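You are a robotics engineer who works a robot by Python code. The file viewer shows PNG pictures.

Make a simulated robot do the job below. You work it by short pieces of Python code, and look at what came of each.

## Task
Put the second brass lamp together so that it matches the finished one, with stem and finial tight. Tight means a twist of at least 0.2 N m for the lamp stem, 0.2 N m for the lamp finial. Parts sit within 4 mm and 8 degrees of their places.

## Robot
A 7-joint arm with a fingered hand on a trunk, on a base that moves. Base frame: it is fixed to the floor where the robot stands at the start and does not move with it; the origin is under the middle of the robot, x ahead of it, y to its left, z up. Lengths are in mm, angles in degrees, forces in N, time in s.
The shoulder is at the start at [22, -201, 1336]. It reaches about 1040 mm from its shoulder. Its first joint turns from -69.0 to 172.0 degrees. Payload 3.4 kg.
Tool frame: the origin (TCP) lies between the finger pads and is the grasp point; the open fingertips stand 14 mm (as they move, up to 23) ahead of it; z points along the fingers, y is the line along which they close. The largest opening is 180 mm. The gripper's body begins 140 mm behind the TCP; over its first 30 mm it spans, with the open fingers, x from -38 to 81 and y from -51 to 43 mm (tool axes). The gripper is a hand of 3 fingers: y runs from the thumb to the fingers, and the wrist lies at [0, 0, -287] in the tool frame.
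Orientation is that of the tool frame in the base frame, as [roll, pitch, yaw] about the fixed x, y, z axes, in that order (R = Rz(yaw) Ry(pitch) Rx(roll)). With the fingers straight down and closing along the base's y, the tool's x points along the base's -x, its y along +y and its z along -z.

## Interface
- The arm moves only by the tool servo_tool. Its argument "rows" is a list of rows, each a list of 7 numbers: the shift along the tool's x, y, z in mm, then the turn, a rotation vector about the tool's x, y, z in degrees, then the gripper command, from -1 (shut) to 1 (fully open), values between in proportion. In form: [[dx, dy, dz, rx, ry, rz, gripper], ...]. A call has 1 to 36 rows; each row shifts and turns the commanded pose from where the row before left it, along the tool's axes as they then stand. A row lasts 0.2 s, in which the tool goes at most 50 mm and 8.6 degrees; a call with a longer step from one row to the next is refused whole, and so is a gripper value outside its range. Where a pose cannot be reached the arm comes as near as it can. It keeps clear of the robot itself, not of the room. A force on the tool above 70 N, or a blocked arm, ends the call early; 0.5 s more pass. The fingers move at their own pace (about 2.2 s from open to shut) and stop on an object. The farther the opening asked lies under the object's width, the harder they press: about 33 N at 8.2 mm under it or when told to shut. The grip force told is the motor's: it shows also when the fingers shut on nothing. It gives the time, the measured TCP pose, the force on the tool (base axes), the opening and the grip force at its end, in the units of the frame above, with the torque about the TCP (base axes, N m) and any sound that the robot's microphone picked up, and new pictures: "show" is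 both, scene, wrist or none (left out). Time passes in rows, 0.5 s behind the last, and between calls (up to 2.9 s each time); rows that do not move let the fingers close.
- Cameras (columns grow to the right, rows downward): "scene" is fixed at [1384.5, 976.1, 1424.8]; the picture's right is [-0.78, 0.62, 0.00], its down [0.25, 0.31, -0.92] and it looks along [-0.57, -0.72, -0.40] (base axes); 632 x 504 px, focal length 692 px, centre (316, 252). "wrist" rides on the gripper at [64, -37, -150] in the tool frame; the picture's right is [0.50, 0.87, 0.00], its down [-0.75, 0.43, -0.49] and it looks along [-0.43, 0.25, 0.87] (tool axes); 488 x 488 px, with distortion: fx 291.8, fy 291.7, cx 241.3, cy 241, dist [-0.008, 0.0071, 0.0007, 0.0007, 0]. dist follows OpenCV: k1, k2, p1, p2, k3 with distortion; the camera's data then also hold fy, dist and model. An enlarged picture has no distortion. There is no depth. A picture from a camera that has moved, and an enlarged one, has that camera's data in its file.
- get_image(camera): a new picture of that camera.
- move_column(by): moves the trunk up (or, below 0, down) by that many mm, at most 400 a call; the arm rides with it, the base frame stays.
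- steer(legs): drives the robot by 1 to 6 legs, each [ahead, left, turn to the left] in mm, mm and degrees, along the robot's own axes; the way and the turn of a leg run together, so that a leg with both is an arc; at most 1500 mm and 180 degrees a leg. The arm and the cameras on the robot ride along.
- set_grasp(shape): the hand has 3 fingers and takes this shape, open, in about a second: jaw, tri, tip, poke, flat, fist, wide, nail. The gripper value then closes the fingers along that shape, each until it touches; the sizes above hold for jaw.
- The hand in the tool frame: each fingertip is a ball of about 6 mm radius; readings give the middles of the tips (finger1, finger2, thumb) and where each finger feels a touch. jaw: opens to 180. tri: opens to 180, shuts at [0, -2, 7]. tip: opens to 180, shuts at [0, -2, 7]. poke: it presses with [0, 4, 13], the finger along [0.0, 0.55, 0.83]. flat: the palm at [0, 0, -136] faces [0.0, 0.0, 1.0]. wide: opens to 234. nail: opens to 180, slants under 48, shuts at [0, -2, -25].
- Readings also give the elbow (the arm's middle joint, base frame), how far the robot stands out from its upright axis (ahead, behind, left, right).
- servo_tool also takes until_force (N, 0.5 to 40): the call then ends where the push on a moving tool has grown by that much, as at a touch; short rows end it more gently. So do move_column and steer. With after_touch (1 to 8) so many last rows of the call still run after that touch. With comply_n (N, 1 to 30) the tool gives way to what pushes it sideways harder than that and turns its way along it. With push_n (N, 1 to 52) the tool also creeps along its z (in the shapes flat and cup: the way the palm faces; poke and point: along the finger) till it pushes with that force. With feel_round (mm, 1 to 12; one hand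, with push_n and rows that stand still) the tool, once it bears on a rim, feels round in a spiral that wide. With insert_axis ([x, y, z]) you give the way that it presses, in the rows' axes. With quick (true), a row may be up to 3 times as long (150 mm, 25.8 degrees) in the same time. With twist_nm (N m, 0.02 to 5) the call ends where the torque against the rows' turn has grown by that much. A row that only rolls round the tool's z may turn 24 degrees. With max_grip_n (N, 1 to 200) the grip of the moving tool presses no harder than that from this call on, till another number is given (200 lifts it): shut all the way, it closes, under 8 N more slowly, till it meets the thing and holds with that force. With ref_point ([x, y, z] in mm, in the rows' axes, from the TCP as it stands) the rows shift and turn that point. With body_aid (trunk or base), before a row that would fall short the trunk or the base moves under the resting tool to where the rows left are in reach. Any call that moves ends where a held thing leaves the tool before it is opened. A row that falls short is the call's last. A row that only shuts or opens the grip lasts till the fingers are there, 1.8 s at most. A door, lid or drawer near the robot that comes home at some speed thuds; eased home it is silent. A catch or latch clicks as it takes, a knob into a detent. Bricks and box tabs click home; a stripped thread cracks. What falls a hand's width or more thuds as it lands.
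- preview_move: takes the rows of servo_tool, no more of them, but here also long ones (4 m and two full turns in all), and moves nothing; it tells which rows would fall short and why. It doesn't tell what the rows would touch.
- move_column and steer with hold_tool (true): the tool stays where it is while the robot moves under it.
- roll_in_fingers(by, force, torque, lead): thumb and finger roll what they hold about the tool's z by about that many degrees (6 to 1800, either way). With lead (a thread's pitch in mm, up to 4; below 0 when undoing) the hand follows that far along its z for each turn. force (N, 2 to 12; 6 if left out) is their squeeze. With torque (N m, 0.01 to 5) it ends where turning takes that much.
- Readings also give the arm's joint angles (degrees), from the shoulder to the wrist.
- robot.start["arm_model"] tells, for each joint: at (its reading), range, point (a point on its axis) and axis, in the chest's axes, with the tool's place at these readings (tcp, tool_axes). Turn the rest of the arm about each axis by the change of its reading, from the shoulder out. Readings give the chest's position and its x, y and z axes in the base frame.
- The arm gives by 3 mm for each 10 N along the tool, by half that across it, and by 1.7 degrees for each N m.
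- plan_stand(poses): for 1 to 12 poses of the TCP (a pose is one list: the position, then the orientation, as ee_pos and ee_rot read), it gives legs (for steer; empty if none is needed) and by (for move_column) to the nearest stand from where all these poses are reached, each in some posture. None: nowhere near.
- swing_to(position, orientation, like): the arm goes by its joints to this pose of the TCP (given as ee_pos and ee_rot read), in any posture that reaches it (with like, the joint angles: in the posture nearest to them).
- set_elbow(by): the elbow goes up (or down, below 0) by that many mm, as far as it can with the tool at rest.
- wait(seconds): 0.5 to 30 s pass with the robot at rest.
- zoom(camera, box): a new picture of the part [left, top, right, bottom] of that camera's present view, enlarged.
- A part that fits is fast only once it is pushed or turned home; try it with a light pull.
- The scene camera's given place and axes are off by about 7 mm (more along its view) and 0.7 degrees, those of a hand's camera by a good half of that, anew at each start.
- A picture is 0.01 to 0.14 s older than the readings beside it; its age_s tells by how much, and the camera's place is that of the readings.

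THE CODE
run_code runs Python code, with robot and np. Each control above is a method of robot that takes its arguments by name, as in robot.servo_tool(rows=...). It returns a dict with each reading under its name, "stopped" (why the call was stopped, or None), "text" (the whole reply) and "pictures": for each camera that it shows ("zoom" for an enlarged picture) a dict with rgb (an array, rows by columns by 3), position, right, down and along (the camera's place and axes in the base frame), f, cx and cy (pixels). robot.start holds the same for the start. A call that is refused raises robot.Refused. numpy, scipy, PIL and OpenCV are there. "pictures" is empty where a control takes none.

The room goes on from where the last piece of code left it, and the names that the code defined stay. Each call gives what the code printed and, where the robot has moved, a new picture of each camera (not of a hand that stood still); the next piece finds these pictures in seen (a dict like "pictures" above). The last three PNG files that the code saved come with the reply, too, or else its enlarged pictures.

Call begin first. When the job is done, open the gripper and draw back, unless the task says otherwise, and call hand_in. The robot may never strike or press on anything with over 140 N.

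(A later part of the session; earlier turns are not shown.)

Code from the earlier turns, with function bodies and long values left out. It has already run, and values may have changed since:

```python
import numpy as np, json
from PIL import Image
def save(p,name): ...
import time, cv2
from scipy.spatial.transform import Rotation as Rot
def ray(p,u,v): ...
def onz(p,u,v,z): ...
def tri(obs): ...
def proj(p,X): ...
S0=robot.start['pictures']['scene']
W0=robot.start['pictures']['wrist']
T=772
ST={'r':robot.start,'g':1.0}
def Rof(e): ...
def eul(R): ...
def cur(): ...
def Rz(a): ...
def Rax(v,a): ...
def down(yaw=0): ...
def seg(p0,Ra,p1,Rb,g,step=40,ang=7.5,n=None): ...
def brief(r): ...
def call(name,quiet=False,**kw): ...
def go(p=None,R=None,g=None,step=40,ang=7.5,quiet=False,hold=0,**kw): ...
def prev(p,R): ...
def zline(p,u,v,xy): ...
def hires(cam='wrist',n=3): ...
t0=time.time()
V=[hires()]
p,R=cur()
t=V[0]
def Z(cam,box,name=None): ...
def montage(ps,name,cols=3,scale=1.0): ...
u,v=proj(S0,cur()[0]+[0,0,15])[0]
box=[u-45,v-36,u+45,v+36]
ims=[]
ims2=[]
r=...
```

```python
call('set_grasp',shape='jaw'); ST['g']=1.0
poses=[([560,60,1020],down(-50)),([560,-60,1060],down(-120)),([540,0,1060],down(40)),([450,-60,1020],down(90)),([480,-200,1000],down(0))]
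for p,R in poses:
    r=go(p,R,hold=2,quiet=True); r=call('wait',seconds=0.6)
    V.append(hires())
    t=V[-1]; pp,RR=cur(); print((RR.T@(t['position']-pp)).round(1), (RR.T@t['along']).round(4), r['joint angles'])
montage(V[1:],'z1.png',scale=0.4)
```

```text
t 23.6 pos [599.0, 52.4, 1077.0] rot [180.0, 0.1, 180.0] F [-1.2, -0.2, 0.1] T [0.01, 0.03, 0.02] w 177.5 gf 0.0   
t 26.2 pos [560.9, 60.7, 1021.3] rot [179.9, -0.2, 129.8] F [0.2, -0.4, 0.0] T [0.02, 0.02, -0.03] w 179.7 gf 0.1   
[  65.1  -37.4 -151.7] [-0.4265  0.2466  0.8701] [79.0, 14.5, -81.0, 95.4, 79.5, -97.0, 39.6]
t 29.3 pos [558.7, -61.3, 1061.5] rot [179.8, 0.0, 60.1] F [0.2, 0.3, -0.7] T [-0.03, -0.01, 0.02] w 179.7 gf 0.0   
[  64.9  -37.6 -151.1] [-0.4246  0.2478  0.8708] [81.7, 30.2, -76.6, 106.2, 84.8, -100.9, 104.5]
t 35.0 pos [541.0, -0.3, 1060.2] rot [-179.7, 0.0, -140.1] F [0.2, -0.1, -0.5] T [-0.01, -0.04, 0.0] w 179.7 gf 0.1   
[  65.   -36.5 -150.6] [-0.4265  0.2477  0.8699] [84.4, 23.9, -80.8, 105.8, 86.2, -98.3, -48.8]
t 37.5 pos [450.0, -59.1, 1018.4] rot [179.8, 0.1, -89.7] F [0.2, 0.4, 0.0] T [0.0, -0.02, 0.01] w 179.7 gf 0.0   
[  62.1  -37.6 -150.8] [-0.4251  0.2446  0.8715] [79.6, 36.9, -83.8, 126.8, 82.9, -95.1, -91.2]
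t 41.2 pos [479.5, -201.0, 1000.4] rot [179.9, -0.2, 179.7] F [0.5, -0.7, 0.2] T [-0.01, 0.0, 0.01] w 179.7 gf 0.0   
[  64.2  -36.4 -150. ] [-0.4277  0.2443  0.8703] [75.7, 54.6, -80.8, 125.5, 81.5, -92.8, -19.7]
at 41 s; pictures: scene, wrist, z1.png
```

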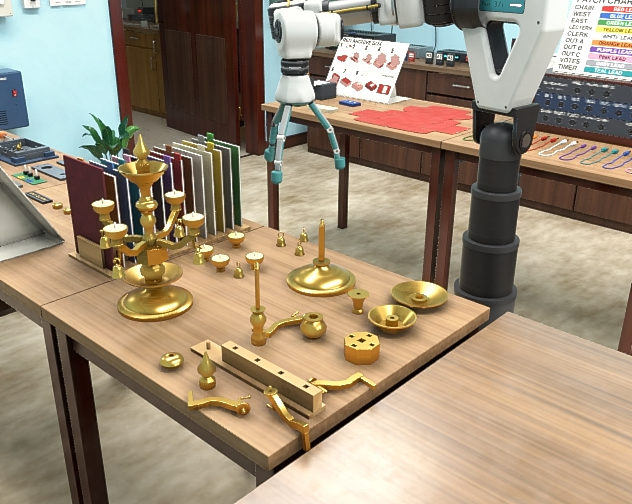

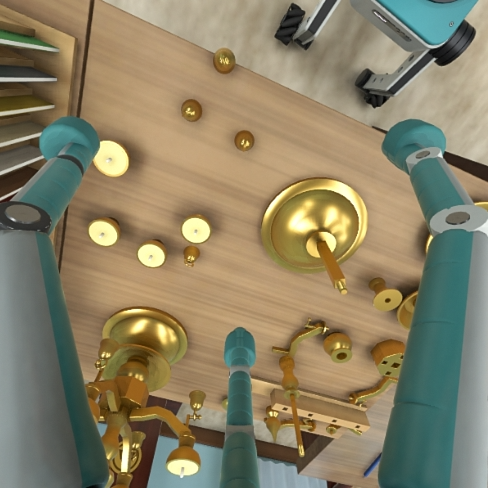

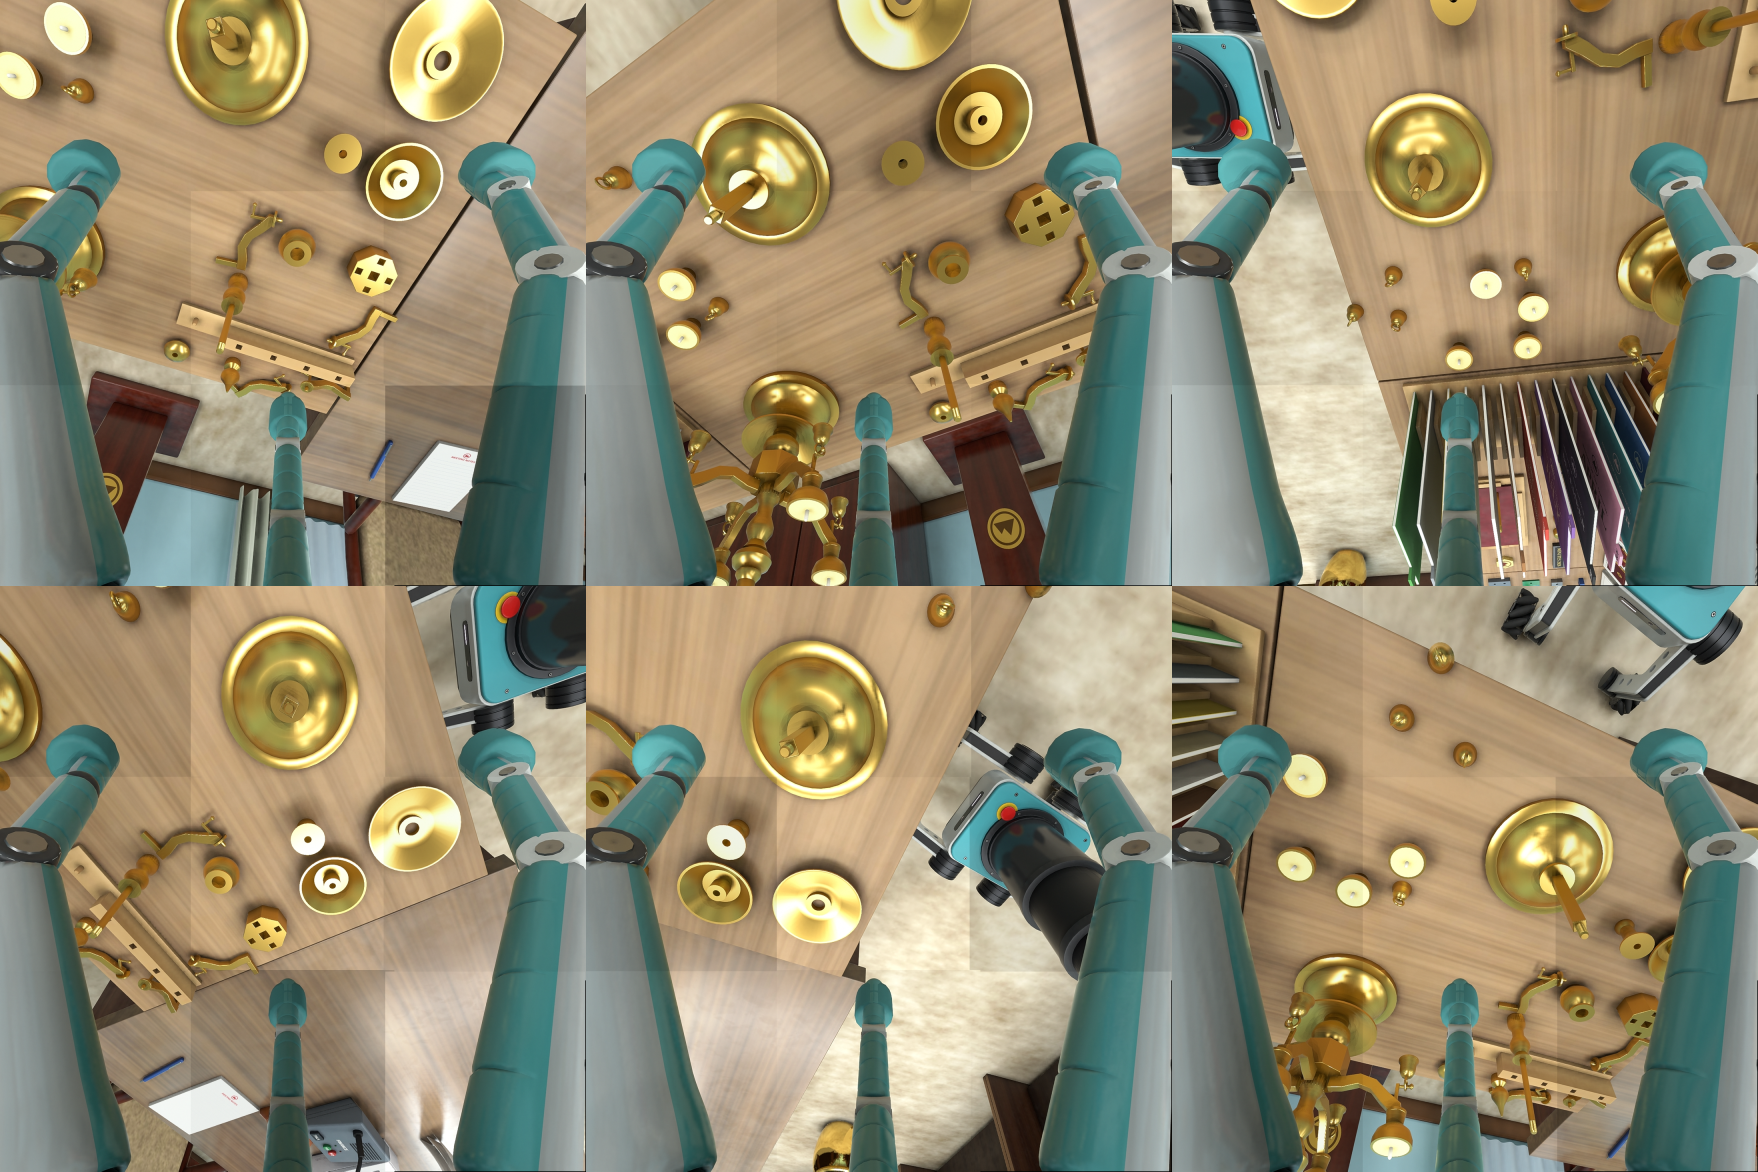

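```python
from scipy.optimize import least_squares
def camR(p): 
    M=np.stack([p['right'],p['down'],p['along']],1).astype(float); U,_,Vt=np.linalg.svd(M); return U@Vt
CAL=np.zeros(6)
def fix(p,c=None):
    c=CAL if c is None else c
    M=camR(p); q=dict(p); M2=M@Rot.from_rotvec(np.radians(c[3:6])).as_matrix()
    q['position']=np.array(p['position'])+M@c[:3]; q['right'],q['down'],q['along']=M2.T
    return q
k=2.5
obs={'tr':{0:(1096,830),1:(343*k,153.5*k),2:(317*k,163*k),4:(307.5*k,253*k),5:(140*k,257*k),6:(465*k,360*k)},
'sd':{0:(1187,855),1:(403*k,183*k),2:(396*k,120*k),4:(332*k,299*k),5:(130*k,306*k)},
'ld':{1:(442*k,61*k),4:(412*k,242*k),5:(232*k,319*k)},
'hub':{0:(1123,993),1:(373*k,275*k),2:(458*k,219*k),4:(265*k,347*k)},
'post':{0:(987,788),1:(213*k,25*k),2:(123*k,220*k),3:(243*k,196*k),4:(288*k,122*k),5:(197*k,166*k),6:(412*k,350*k)},
'c2':{0:(668,670),1:(67*k,27*k),2:(90*k,285*k),3:(314*k,286*k),6:(235*k,277*k)}}
names=list(obs)
X0=np.array([tri([(V[i],*uv) for i,uv in obs[n].items()])[0] for n in names])
def res(x):
    out=[]
    for j,n in enumerate(names):
        for i,uv in obs[n].items(): out+=list(proj(fix(V[i],x[:6]),x[6+3*j:9+3*j])[0]-uv)
    return np.array(out)
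s=least_squares(res,np.r_[np.zeros(6),X0.ravel()],loss='soft_l1',f_scale=2)
print(np.std(res(np.r_[np.zeros(6),X0.ravel()])),np.std(s.fun),s.x[:6].round(2)); print(dict(zip(names,s.x[6:].reshape(-1,3).round(1).tolist())))
CAL=s.x[:6].copy(); P=dict(zip(names,s.x[6:].reshape(-1,3)))
def crop(v,X,half=60,out=300,raw=False):
    q=v if raw else fix(v)
    u,w=proj(q,X)[0]; s=out/(2*half)
    M=np.array([[s,0,out/2-s*u],[0,s,out/2-s*w]])
    q=dict(q); q['rgb']=cv2.warpAffine(np.asarray(v['rgb']).astype('uint8'),M,(out,out),flags=cv2.INTER_CUBIC)
    q['cx']=s*q['cx']+M[0,2]; q['cy']=s*q['cy']+M[1,2]; q['f']=s*q['f']; return q
ims=[]
for n in ['tr','sd','post','hub']:
    for i in range(7):
        q=crop(V[i],P[n],half=50,out=200); cv2.drawMarker(q['rgb'],(100,100),(255,0,0),cv2.MARKER_CROSS,10,1); ims.append(q)
montage(ims,'z1.png',cols=7)
```

```text
7.117320249546054 1.6753143591149688 [  0.74 -32.96  48.01   0.2    0.11  -0.6 ]
{'tr': [551.1, 94.0, 755.7], 'sd': [542.6, 179.3, 735.6], 'ld': [422.9, 136.0, 728.1], 'hub': [657.2, 219.0, 748.8], 'post': [521.9, -56.2, 860.9], 'c2': [594.1, -202.8, 748.2]}
at 41 s; pictures: z1.png
```

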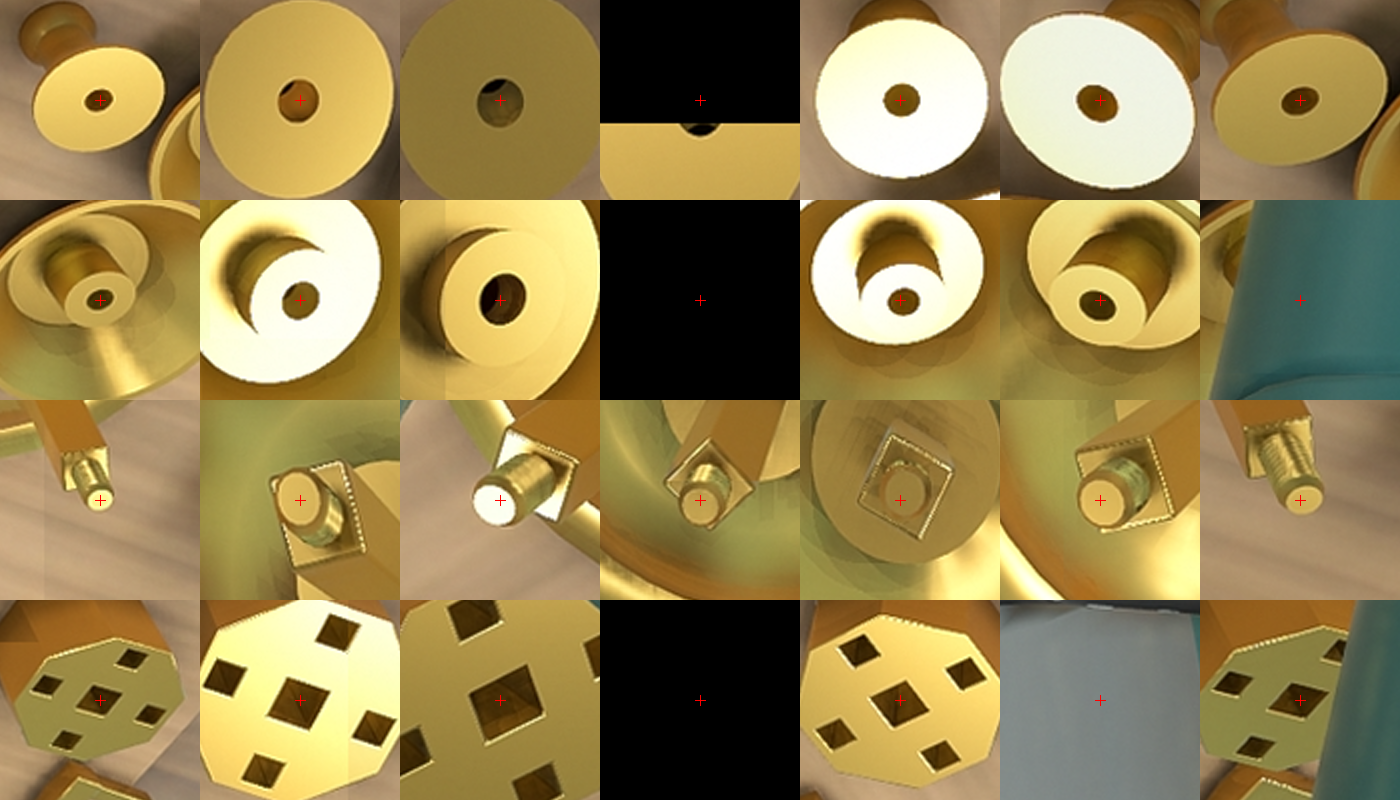

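```python
def Ry(a): return Rot.from_euler('y',a,degrees=True).as_matrix()
def Rx(a): return Rot.from_euler('x',a,degrees=True).as_matrix()
poses=[([500,-150,980],Rx(40)@down(0)),([480,0,1000],Ry(-35)@down(-30)),([640,60,1040],Ry(25)@down(-30))]
for p,R in poses:
    r=prev(p,R)
    if 'every row is in reach' not in r['text']: continue
    r=go(p,R,hold=2,quiet=True); r=call('wait',seconds=0.6)
    V.append(hires())
    t=V[-1]; pp,RR=cur(); print((RR.T@(t['position']-pp)).round(1), (RR.T@t['along']).round(4), r['joint angles'])
montage(V[7:],'z1.png',scale=0.4)
```

```text
every row is in reach
fingertips at the last pose, as now bent (base frame): [[417.0, -108.0, 1006.0], [584.0, -108.0, 1006.0], [501.0, -220.0, 913.0]]
t 43.6 pos [500.3, -148.6, 980.6] rot [140.0, 0.1, -179.9] F [0.4, 1.0, -0.7] T [-0.01, 0.02, 0.03] w 179.7 gf 0.2   
[  64.4  -38.1 -150.6] [-0.4269  0.246   0.8701] [60.7, 64.3, -69.8, 115.0, 104.8, -60.5, -49.7]
every row is in reach
fingertips at the last pose, as now bent (base frame): [[445.0, 82.0, 966.0], [563.0, -1.0, 1049.0], [445.0, -85.0, 965.0]]
t 46.8 pos [479.0, -0.9, 998.8] rot [160.9, 29.8, 145.0] F [0.0, 0.4, 0.2] T [-0.02, 0.0, 0.02] w 179.7 gf 0.0   
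[  65.9  -35.8 -150.6] [-0.4281  0.2449  0.8699] [60.9, 28.0, -91.1, 136.3, 26.2, -106.4, 38.6]
would fall short: row 4 (row 4: the arm is stretched; short by 13.0 mm and 4.0 degrees; no clear posture reaches the last pose from here; it does with the base 100.0 mm ahead and 0.0 to the left; it does with the tool turned by [24.0, -15.0, -11.0] degrees about the base axes; with body_aid the robot looks for a place from which the rows are in reach)
fingertips at the last pose, as now bent (base frame): [[595.0, 143.0, 1055.0], [726.0, 59.0, 994.0], [594.0, -24.0, 1054.0]]
at 47 s; pictures: scene, wrist, z1.png
```

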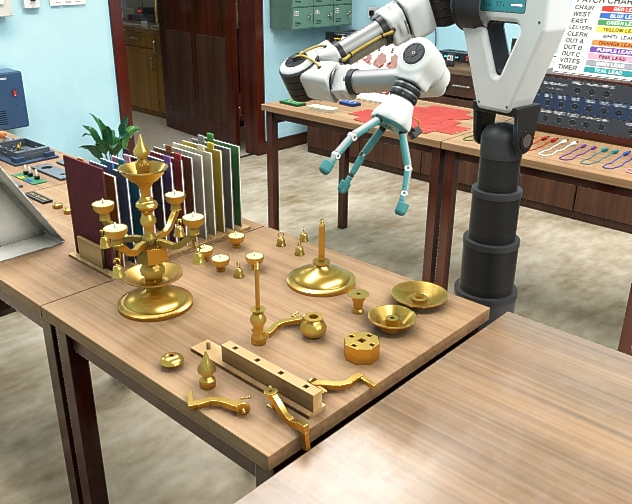

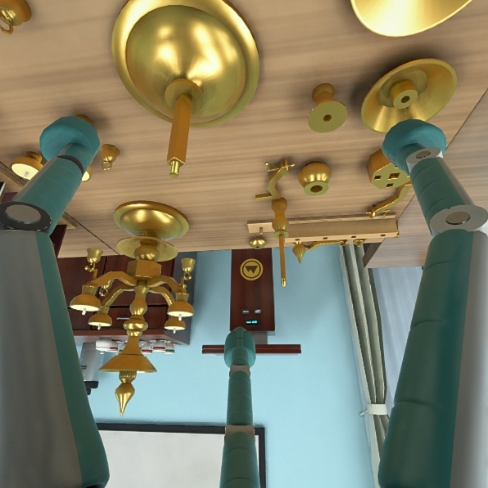

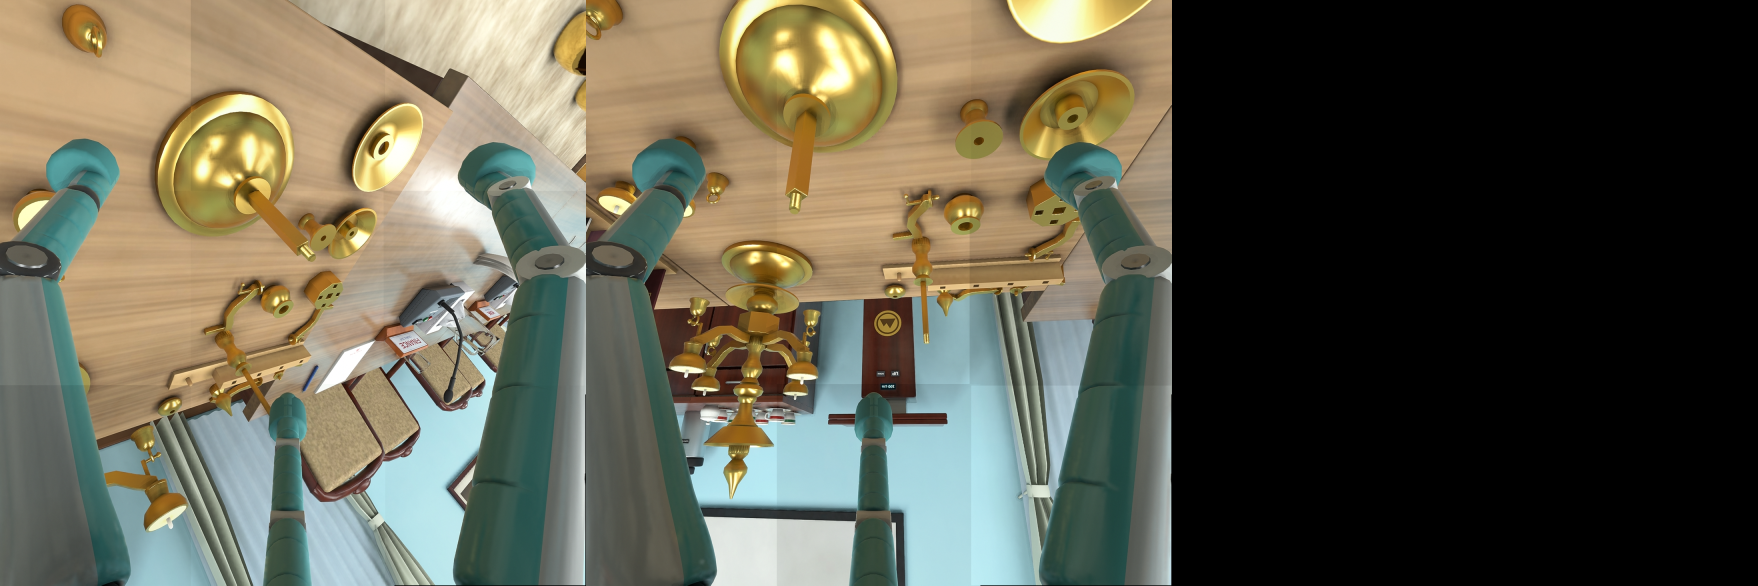

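```python
obs['tr'].update({7:(322*k,237*k),8:(393*k,141*k)})
obs['sd'].update({7:(353*k,235*k),8:(486.5*k,118*k)})
obs['ld'].update({7:(384*k,148*k)})
obs['post'].update({7:(311*k,256*k),8:(209*k,209*k)})
obs['hub'].update({7:(328*k,293*k),8:(466*k,209*k)})
def res(x):
    out=[]
    for j,n in enumerate(names):
        for i,uv in obs[n].items(): out+=list(proj(fix(V[i],x[:6]),x[6+3*j:9+3*j])[0]-uv)
    return np.array(out)
s=least_squares(res,np.r_[np.zeros(6),X0.ravel()],loss='soft_l1',f_scale=2)
print(np.std(s.fun),s.x[:6].round(2)); print(dict(zip(names,s.x[6:].reshape(-1,3).round(1).tolist())))
CAL=s.x[:6].copy(); P=dict(zip(names,s.x[6:].reshape(-1,3)))
ims=[]
for n in ['tr','sd','ld','post','hub']:
    for i in range(9):
        q=crop(V[i],P[n],half=36,out=180); cv2.drawMarker(q['rgb'],(90,90),(255,0,0),cv2.MARKER_CROSS,10,1); ims.append(q)
montage(ims,'z1.png',cols=9)
```

```text
2.6913099361713835 [ 0.37 -2.56 -6.28  0.18  0.17 -0.63]
{'tr': [551.1, 93.7, 818.8], 'sd': [542.2, 178.4, 800.1], 'ld': [422.9, 136.1, 789.7], 'hub': [657.8, 218.7, 809.6], 'post': [521.9, -56.2, 922.7], 'c2': [594.1, -202.7, 810.5]}
at 47 s; pictures: z1.png
```

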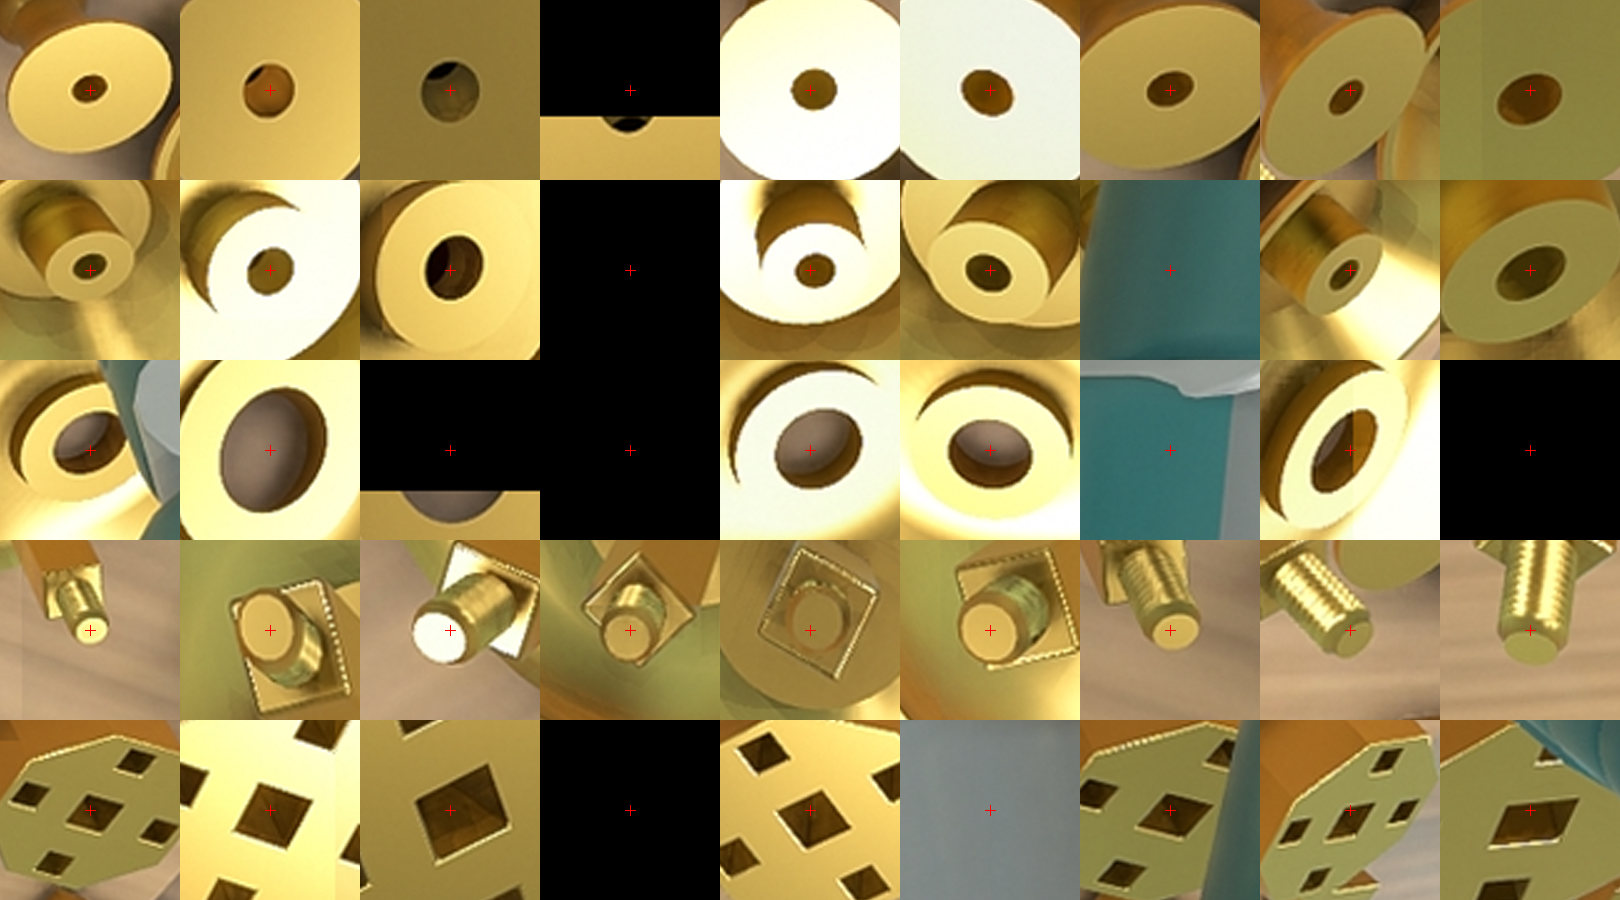

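```python
pick={'tr':{0:(89.5,88),1:(269,91),2:(450,92),4:(814,89),5:(987.5,92.5),6:(1170,89),7:(1346,97),8:(1529.5,99)},
'sd':{0:(89.5,266),1:(270,271.5),2:(454,268),4:(815,270.5),5:(988.5,273),7:(1344.5,275),8:(1530,273)},
'ld':{0:(90,442),1:(273,450),4:(818.5,449),5:(990,454),7:(1344.5,451)},
'post':{0:(90,630.5),1:(266,630),2:(439,637),3:(627,638),4:(816,622),5:(987,633),6:(1175,633),7:(1353,638),8:(1531,647)},
'hub':{0:(94.5,813),1:(273,817),2:(463.5,813),4:(813,820),6:(1175,816),7:(1348,822),8:(1534,823)}}
obs2={}
for j,n in enumerate(['tr','sd','ld','post','hub']):
    obs2[n]={}
    for i,(a,b) in pick[n].items():
        c=proj(fix(V[i]),P[n])[0]; obs2[n][i]=(c[0]+(a-180*i-90)/2.5,c[1]+(b-180*j-90)/2.5)
obs=obs2; names=list(obs); X0=np.array([P[n] for n in names])
CT=np.mean([v['ee'][1].T@(v['position']-v['ee'][0]) for v in V],0); CR=Rot.from_matrix([v['ee'][1].T@camR(v) for v in V]).mean().as_matrix()
print(CT,CR)
def mix(v,w):
    q=dict(v); p,R=v['ee']; q['position']=(1-w)*v['position']+w*(p+R@CT)
    M=camR(v); M=M@Rot.from_rotvec(w*Rot.from_matrix(M.T@R@CR).as_rotvec()).as_matrix(); q['right'],q['down'],q['along']=M.T; return q
for w in [0,0.25,0.5,0.75,1]:
    VV=[mix(v,w) for v in V]
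    def res(x):
        out=[]
        for j,n in enumerate(names):
            for i,uv in obs[n].items(): out+=list(proj(fix(VV[i],x[:6]),x[6+3*j:9+3*j])[0]-uv)
        return np.array(out)
    s=least_squares(res,np.r_[np.zeros(6),X0.ravel()])
    cov=np.linalg.inv(s.jac.T@s.jac)*np.var(s.fun)
    print(w,np.std(s.fun).round(2),s.x[:6].round(2),np.sqrt(np.diag(cov))[:6].round(2),s.x[6:].reshape(-1,3).round(1).tolist())
```

```text
[  64.44799014  -36.84710817 -150.51370728] [[ 4.99805797e-01 -7.53902145e-01 -4.26410274e-01]
 [ 8.66137492e-01  4.35101175e-01  2.45952868e-01]
 [ 1.07217223e-04 -4.92258594e-01  8.70449002e-01]]
0 1.15 [-0.77 -2.75 -6.49  0.16  0.31 -0.47] [0.39 0.55 0.46 0.07 0.06 0.04] [[551.3, 93.5, 819.8], [542.4, 179.0, 800.2], [422.1, 137.2, 788.9], [521.8, -56.7, 924.4], [658.6, 219.9, 811.8]]
0.25 0.96 [-0.65 -2.16 -7.06  0.22  0.27 -0.45] [0.33 0.45 0.38 0.05 0.05 0.04] [[551.3, 93.4, 820.0], [542.5, 179.0, 800.2], [422.1, 137.2, 788.9], [521.7, -56.9, 924.9], [658.8, 219.9, 811.8]]
0.5 0.85 [-0.52 -1.58 -7.63  0.28  0.22 -0.43] [0.29 0.4  0.34 0.05 0.04 0.03] [[551.4, 93.2, 820.2], [542.7, 179.0, 800.1], [422.0, 137.2, 789.0], [521.7, -57.1, 925.3], [659.1, 219.8, 811.8]]
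0.75 0.84 [-0.4  -0.99 -8.19  0.34  0.18 -0.41] [0.29 0.4  0.34 0.05 0.04 0.03] [[551.4, 93.1, 820.4], [542.8, 179.1, 800.1], [422.0, 137.3, 789.1], [521.7, -57.3, 925.8], [659.4, 219.8, 811.8]]
1 0.95 [-0.28 -0.41 -8.76  0.4   0.14 -0.39] [0.32 0.45 0.38 0.05 0.05 0.04] [[551.5, 93.0, 820.5], [543.0, 179.1, 800.0], [422.0, 137.3, 789.2], [521.6, -57.5, 926.3], [659.6, 219.7, 811.8]]
at 47 s; pictures: none, as the robot has not moved
```

```python
CAL=np.array([-0.52,-1.58,-7.63,0.28,0.22,-0.43])
def cal(v): 
    q=fix(mix(v,0.5)); 
    # best tool pose
    p,R=v['ee']; M=camR(mix(v,0.5)); Rt=M@CR.T; q['tool']=(mix(v,0.5)['position']-Rt@CT,Rt); return q
VC=[cal(v) for v in V]
def crop(q,X,half=60,out=300):
    u,w=proj(q,X)[0]; s=out/(2*half)
    M=np.array([[s,0,out/2-s*u],[0,s,out/2-s*w]])
    im=np.asarray(q['rgb']).astype('uint8'); q=dict(q); q['rgb']=cv2.warpAffine(im,M,(out,out),flags=cv2.INTER_CUBIC)
    q['cx']=s*q['cx']+M[0,2]; q['cy']=s*q['cy']+M[1,2]; q['f']=s*q['f']; return q
def gw(w): return float(np.clip(w/90-1,-1,1))
r=go([620,-60,1010],down(-30),g=gw(10),hold=2)
r=go([650,-90,830],down(-30),hold=3)
for w in [10,25,50]:
    go(g=gw(w),hold=2,quiet=True)
    r=go([650,-90,770],step=3,until_force=3)
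    r=call('wait',seconds=0.6); print(w,r['text'].split('fingertips')[1][:200])
    if w==10: z=Z('scene',[*(proj(S0,[650,-105,790])[0]-[40,40]),*(proj(S0,[650,-105,790])[0]+[40,24])],'z1.png')
    p,R=cur(); r=go(p+[0,0,15],hold=2)
```

```text
t 48.8 pos [620.5, -58.3, 1011.7] rot [179.7, 0.3, 150.1] F [-0.2, 0.2, -0.3] T [-0.01, -0.02, 0.03] w 46.5 gf 0.0   
t 50.7 pos [649.1, -90.5, 826.9] rot [-179.8, -0.3, 149.9] F [0.5, -1.0, 0.1] T [-0.01, 0.02, -0.01] w 10.5 gf 0.0   
t 52.6 pos [649.3, -91.4, 823.7] rot [-179.8, -0.2, 149.9] F [0.9, 0.6, 1.6] T [0.01, 0.04, 0.01] w 10.9 gf 0.1 STOP: stopped in row 4: the force on the tool changed by as much as was asked; the commanded pose now lies on the row's line, as far along as the tool got 
t 53.2 pos [649.3, -91.3, 823.8] rot [-179.8, -0.2, 149.9] F [0.8, 1.0, 0.9] T [-0.02, -0.01, -0.01] w 11.0 gf 0.0   
10 : [[8.7, 6.0, 7.2], [-10.0, 5.9, 7.0], [0.3, -12.0, 7.4]]
touch: [[10.9, 1.9, 13.6], -, -]
joint angles: [62.5, 20.0, -78.8, 72.6, 64.7, -83.6, -8.4]
elbow: [352.7, -302.7, 1167.0]
trunk travel left (
t 54.2 pos [649.1, -93.9, 839.2] rot [-179.8, -0.2, 149.9] F [-0.9, -0.1, 0.0] T [-0.02, 0.02, 0.0] w 11.2 gf 0.1   
t 57.2 pos [649.0, -91.6, 824.2] rot [-179.8, -0.3, 149.9] F [0.9, 0.1, 1.0] T [-0.01, 0.02, -0.04] w 25.4 gf 0.1 STOP: stopped in row 8: the force on the tool changed by as much as was asked; the commanded pose now lies on the row's line, as far along as the tool got 
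t 57.8 pos [648.9, -91.6, 824.6] rot [-179.8, -0.3, 149.9] F [0.7, 0.1, 2.3] T [0.05, 0.04, -0.02] w 25.2 gf 0.0   
25 : [[15.7, 9.6, 6.6], [-15.9, 8.8, 7.4], [0.7, -19.2, 7.2]]
touch: [[17.3, 7.3, 14.8], -, -]
joint angles: [62.3, 20.0, -78.3, 72.6, 64.4, -83.9, -8.5]
elbow: [355.1, -301.4, 1168.4]
trunk travel left 
t 58.5 pos [650.7, -91.0, 840.2] rot [-179.8, -0.2, 149.9] F [0.2, 0.0, 0.3] T [0.01, -0.01, 0.01] w 25.8 gf 0.0   
t 61.7 pos [650.2, -90.7, 824.3] rot [-179.8, -0.3, 149.9] F [1.1, -0.2, 0.5] T [-0.02, -0.01, 0.0] w 51.0 gf 0.1 STOP: stopped in row 7: the force on the tool changed by as much as was asked; the commanded pose now lies on the row's line, as far along as the tool got 
t 62.3 pos [650.2, -90.6, 824.8] rot [-179.8, -0.3, 149.9] F [0.6, 0.9, 2.1] T [0.01, 0.04, -0.03] w 50.0 gf 0.0   
50 : [[26.4, 15.7, 7.1], [-27.2, 15.8, 7.1], [0.0, -31.0, 6.6]]
touch: [[28.5, 13.3, 14.7], -, -]
joint angles: [62.1, 19.7, -78.0, 72.2, 64.1, -83.9, -8.8]
elbow: [352.2, -300.6, 1166.2]
trunk travel le
t 63.3 pos [649.6, -92.4, 840.2] rot [-179.8, -0.2, 149.9] F [0.9, -0.2, 0.0] T [0.01, -0.01, 0.0] w 50.0 gf 0.0
at 63 s; pictures: scene, wrist, z1.png
```

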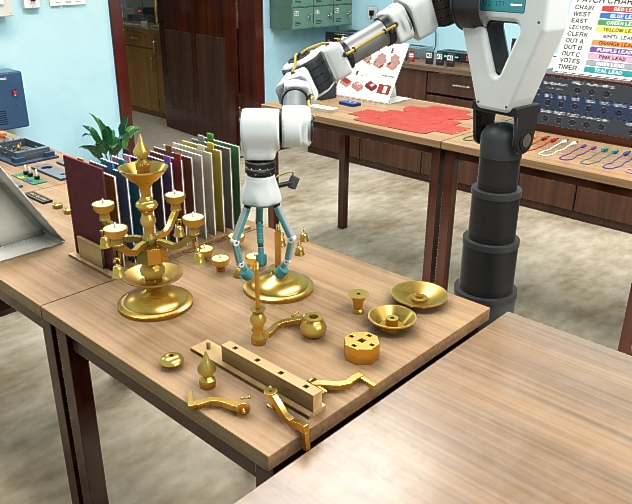

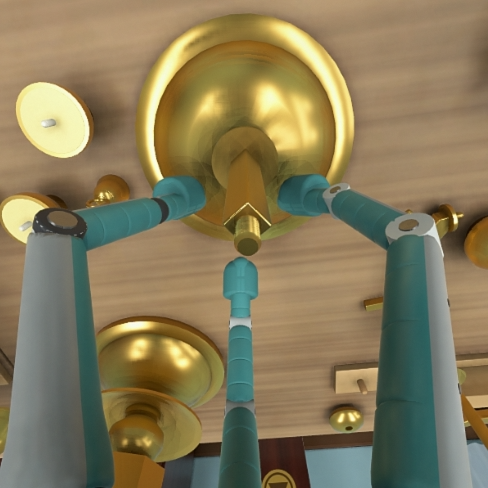

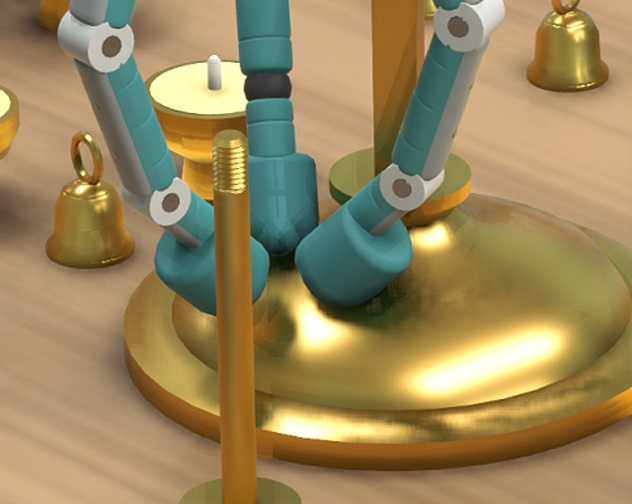

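```python
p,R=cur()
r=go(p+[0,0,170],step=15,hold=1,until_force=6)
r=go(g=1,hold=1); r=call('wait',seconds=0.6)
S1=robot.get_image(camera='scene')['pictures']['scene']
d=np.abs(np.asarray(S1['rgb']).astype(int)-np.asarray(S0['rgb']).astype(int)).max(2)
montage([np.repeat(np.clip(d*3,0,255)[:,:,None],3,2)],'z1.png',cols=1)
print(onz(S0,321,280,T),onz(S0,278,287,T))
```

```text
t 70.8 pos [649.4, -92.8, 1010.5] rot [-179.8, -0.2, 149.9] F [0.2, -0.5, 0.3] T [0.0, 0.03, 0.02] w 50.0 gf 0.0   
t 72.8 pos [649.5, -92.7, 1010.5] rot [-179.8, -0.2, 149.9] F [0.3, -0.7, 0.5] T [-0.01, -0.02, -0.01] w 179.1 gf 0.1   
t 73.3 pos [649.5, -92.8, 1010.6] rot [-179.8, -0.2, 149.9] F [0.3, -0.4, 0.5] T [0.03, -0.01, -0.01] w 179.1 gf 0.1   
[524.42875252 -82.08506151 772.        ] [ 617.94718259 -112.56137329  772.        ]
at 73 s; pictures: scene, wrist, z1.png
```

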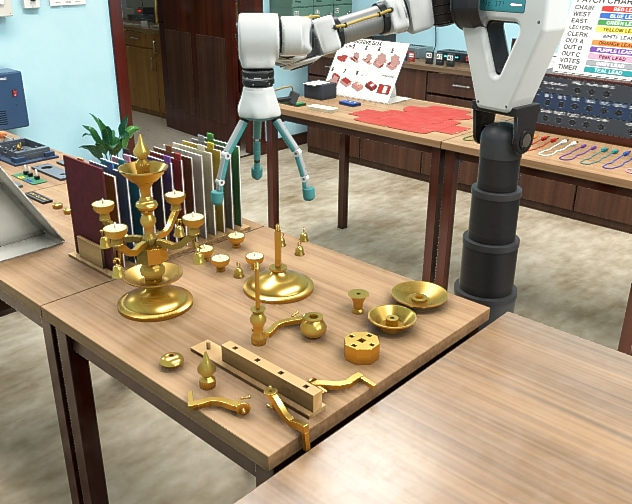

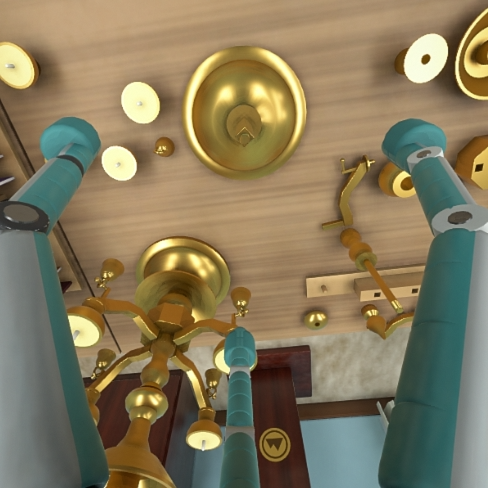

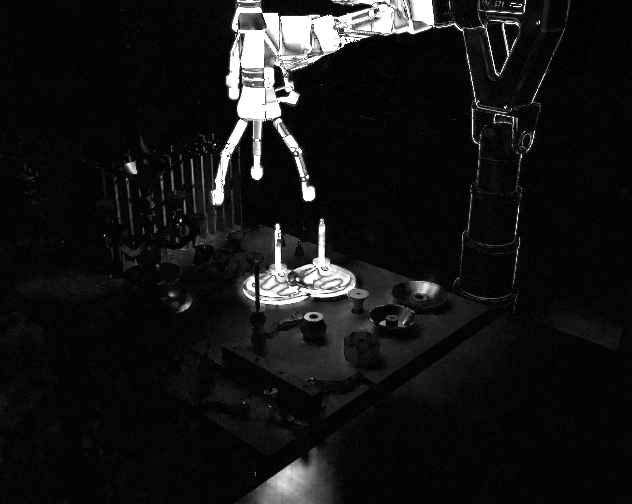

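```python
r=go([470,-70,1030],down(-30),g=gw(10),hold=5)
r=go([470,-70,830],step=5,until_force=5,hold=1)
for sh,w in [('jaw',10),('jaw',25),('jaw',50),('nail',35),('nail',20),('nail',10)]:
    if sh!=ST['r']['shape']:
        go([470,-70,880],quiet=True); go([440,-90,1000],quiet=True); call('set_grasp',shape=sh,quiet=True); go(g=gw(w),hold=3,quiet=True); go([470,-70,880],quiet=True); go([470,-70,815],quiet=True,step=5,until_force=4)
    go(g=gw(w),hold=2,quiet=True)
    r=go([470,-70,745],step=2,until_force=3,quiet=True)
    r=call('wait',seconds=0.6); print(sh,w,r['fingertips'],r.get('touch'))
    if w==10: z=Z('scene',[*(proj(S0,[470,-95,790])[0]-[40,40]),*(proj(S0,[470,-95,790])[0]+[40,24])],'z_%s.png'%sh)
    p,R=cur(); r=go(p+[0,0,20],hold=1,quiet=True)
```

```text
t 75.9 pos [469.7, -68.1, 1028.2] rot [-180.0, 0.0, 149.9] F [0.4, 0.5, 0.0] T [-0.02, 0.01, -0.03] w 15.3 gf 14.7   
t 84.8 pos [471.2, -68.6, 830.2] rot [-180.0, 0.0, 149.9] F [-0.8, 0.4, -0.7] T [0.0, 0.01, 0.02] w 9.9 gf 0.0   
t 89.9 pos [471.4, -67.4, 795.0] rot [-180.0, 0.0, 149.9] F [0.6, 0.5, 0.8] T [0.03, 0.01, -0.01] w 11.0 gf 0.1 STOP: stopped in row 20: the force on the tool changed by as much as was asked; the commanded pose now lies on the row's line, as far along as the tool got 
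t 90.5 pos [471.5, -67.5, 794.9] rot [-180.0, 0.0, 149.9] F [-0.4, 0.0, 0.0] T [-0.01, 0.0, 0.01] w 11.0 gf 0.1   
jaw 10 [[10.3, 5.5, 7.2], [-9.8, 4.7, 6.8], [0.1, -10.9, 7.0]] [None, None, [-0.2, -13.0, 13.8]]
t 95.1 pos [469.8, -67.9, 794.0] rot [-180.0, 0.0, 149.9] F [0.3, 0.0, 2.4] T [0.0, 0.03, -0.01] w 25.3 gf 0.1 STOP: stopped in row 13: the force on the tool changed by as much as was asked; the commanded pose now lies on the row's line, as far along as the tool got 
t 95.7 pos [469.9, -67.9, 794.2] rot [179.9, 0.0, 149.9] F [-1.1, 0.7, 2.4] T [0.03, 0.03, -0.03] w 24.4 gf 0.0   
jaw 25 [[16.6, 9.0, 8.4], [-16.6, 8.8, 8.1], [0.6, -19.0, 6.7]] [[16.7, 10.7, 14.9], [-16.1, 9.7, 14.6], None]
t 100.7 pos [471.2, -70.7, 795.3] rot [179.9, 0.0, 149.9] F [1.2, 0.2, 0.1] T [0.02, -0.02, 0.07] w 49.9 gf 0.0 STOP: stopped in row 13: the force on the tool changed by as much as was asked; the commanded pose now lies on the row's line, as far along as the tool got 
t 101.3 pos [471.2, -70.7, 795.3] rot [-180.0, 0.0, 149.9] F [-0.2, 1.2, -0.1] T [-0.01, -0.01, -0.01] w 49.6 gf 0.0   
jaw 50 [[27.2, 16.6, 7.4], [-27.5, 15.9, 6.5], [0.4, -31.0, 7.0]] None
t 119.5 pos [470.1, -70.0, 762.8] rot [-180.0, 0.1, 149.9] F [0.5, 0.1, 2.1] T [-0.04, 0.01, 0.02] w 34.3 gf 0.0 STOP: stopped in row 29: the force on the tool changed by as much as was asked; the commanded pose now lies on the row's line, as far along as the tool got 
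t 120.1 pos [470.1, -70.0, 763.0] rot [-179.9, 0.0, 149.9] F [0.8, 0.5, 2.1] T [-0.04, 0.0, -0.01] w 34.2 gf 0.0   
nail 35 [[20.1, 12.6, -24.5], [-19.4, 11.4, -24.6], [0.6, -24.1, -25.3]] [None, None, [0.6, -22.5, -17.1]]
t 125.2 pos [468.3, -70.5, 762.5] rot [-180.0, 0.0, 149.9] F [0.6, 0.8, 1.2] T [-0.05, 0.0, -0.01] w 20.0 gf 0.0 STOP: stopped in row 13: the force on the tool changed by as much as was asked; the commanded pose now lies on the row's line, as far along as the tool got 
t 125.8 pos [468.8, -70.0, 762.9] rot [-180.0, 0.0, 149.8] F [-0.3, 0.0, 1.8] T [-0.02, 0.03, 0.0] w 19.9 gf 0.1   
nail 20 [[13.6, 8.3, -24.4], [-13.3, 8.3, -24.9], [0.0, -16.0, -24.1]] [None, None, [-0.7, -15.8, -16.8]]
t 130.7 pos [470.7, -69.8, 761.8] rot [-180.0, 0.0, 149.9] F [-0.8, -0.2, 1.3] T [-0.04, 0.01, 0.03] w 9.5 gf 0.2 STOP: stopped in row 13: the force on the tool changed by as much as was asked; the commanded pose now lies on the row's line, as far along as the tool got 
t 131.3 pos [470.7, -69.8, 761.9] rot [-180.0, 0.0, 149.9] F [-0.2, 1.5, 1.2] T [-0.04, 0.01, -0.03] w 9.4 gf 0.1   
nail 10 [[9.4, 6.5, -25.2], [-9.9, 6.1, -25.1], [-0.5, -11.5, -25.1]] [None, None, [0.0, -10.0, -18.3]]
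at 132 s; pictures: scene, wrist, z_jaw.png, z_nail.png
```

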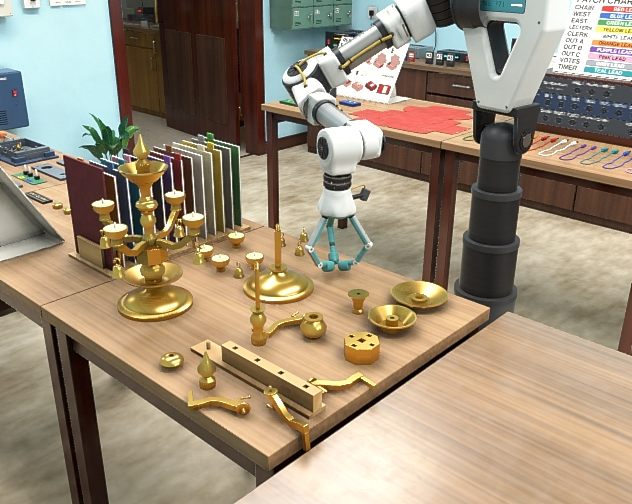

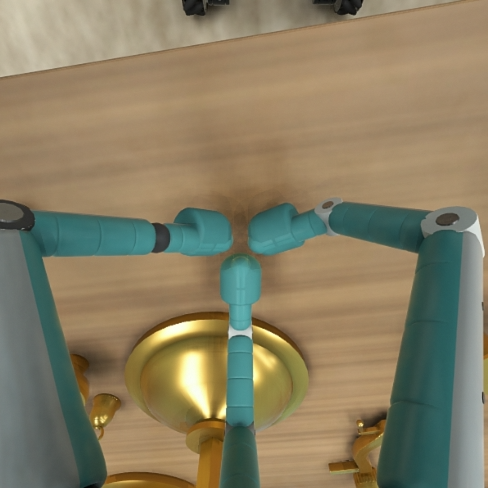

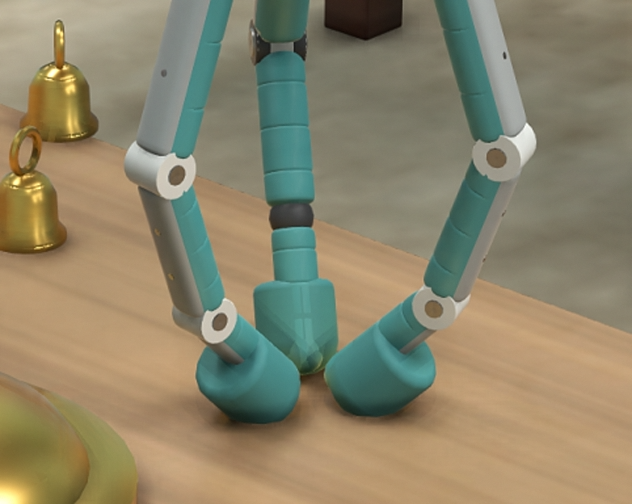

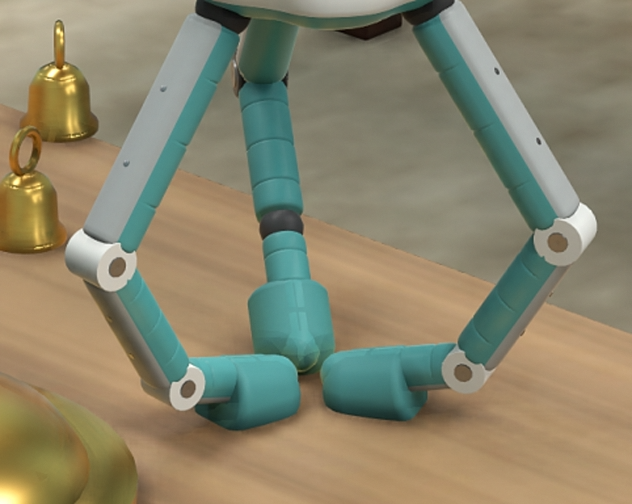

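```python
T=780.3
go([470,-70,880],quiet=True); go([440,-60,1020],quiet=True); call('set_grasp',shape='jaw',quiet=True); ST['g']=1
go([480,0,1080],down(-30))
def P6(p,R): return [*map(float,p),*map(float,eul(R))]
r=robot.plan_stand(poses=[P6([940,190,795],down(0)),P6([875,290,800],down(0)),P6([940,30,800],down(0)),P6([615,-88,1100],down(0)),P6([615,-88,850],down(0))]); print(r['text'])
r=robot.plan_stand(poses=[P6([940,190,795],down(0)),P6([875,290,800],down(0)),P6([940,30,800],down(0))]); print(r['text'])
am=robot.start['arm_model']; pts=np.array(am['point']); print(np.linalg.norm(pts[3]-pts[1]),np.linalg.norm(pts[5]-pts[3]))
```

```text
t 136.3 pos [482.0, 0.7, 1082.9] rot [-179.8, 0.1, 149.9] F [0.1, 0.2, -0.8] T [0.03, -0.02, -0.02] w 179.9 gf 0.1   
legs: [[150.0, 75.0, 0.0], [0.0, 0.0, 30.0]]
by: -400.0
legs: [[150.0, 75.0, 0.0], [0.0, 0.0, 30.0]]
by: -400.0
386.09664593207754 368.55421582177024
at 136 s; pictures: scene, wrist
```

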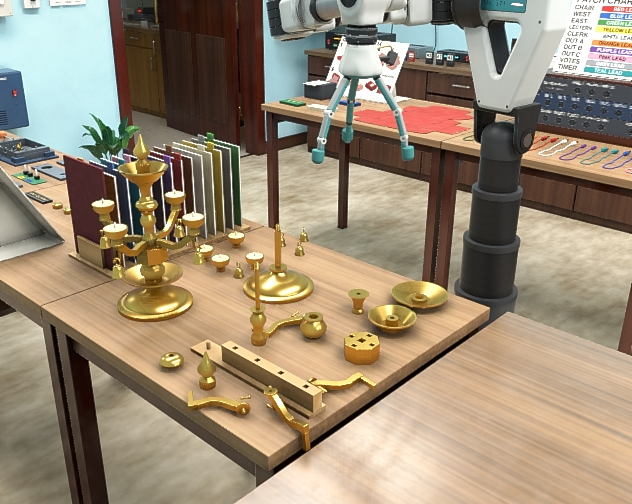

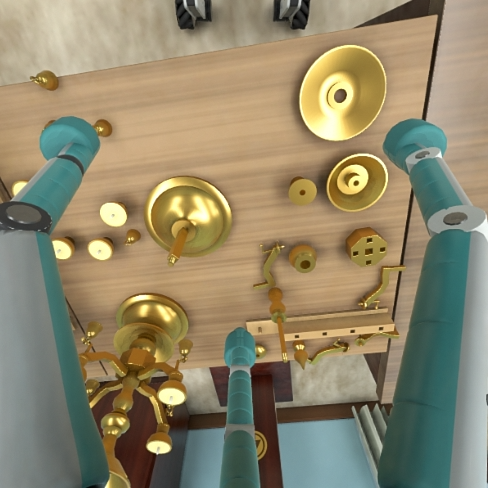

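```python
call('wait',seconds=0.5,quiet=True)
V.append(hires()); VC.append(cal(V[-1]))
SH=hires('scene',n=5)
# known pts
KP={'tr':(551.4,93.2,820.2),'sd':(542.7,179,800.1),'ld':(422,137.2,789),'hub':(659.1,219.8,811.8)}
# rough extra points
g={'wick1':onz(VC[0],491,513,815),'wick4':onz(VC[0],460,676,815),'wick3':onz(VC[0],564,728,815),'wick2':onz(VC[0],668,670,815),'corner':onz(VC[0],482,183,T),'hole1':onz(VC[0],861,1104,818),'hole4':onz(VC[0],1035,1152,818),'ball':onz(VC[0],993,965,816)}
print({k:v.round() for k,v in g.items()})
ims=[];CR_={}
for n in ['wick1','wick3','wick2','hole1','hole4','ball']:
    for i in [0,1,2,3,4,6,9]:
        q=crop(VC[i],g[n],half=40,out=200); cv2.drawMarker(q['rgb'],(100,100),(255,0,0),cv2.MARKER_CROSS,10,1); ims.append(q); CR_[n,i]=q
montage(ims,'z1.png',cols=7)
```

```text
{'wick1': array([ 560., -333.,  815.]), 'wick4': array([ 661., -310.,  815.]), 'wick3': array([ 662., -240.,  815.]), 'wick2': array([ 594., -204.,  815.]), 'corner': array([ 423., -405.,  780.]), 'hole1': array([855., 118., 818.]), 'hole4': array([831., 280., 818.]), 'ball': array([682., 115., 816.])}
at 137 s; pictures: scene, wrist, z1.png
```

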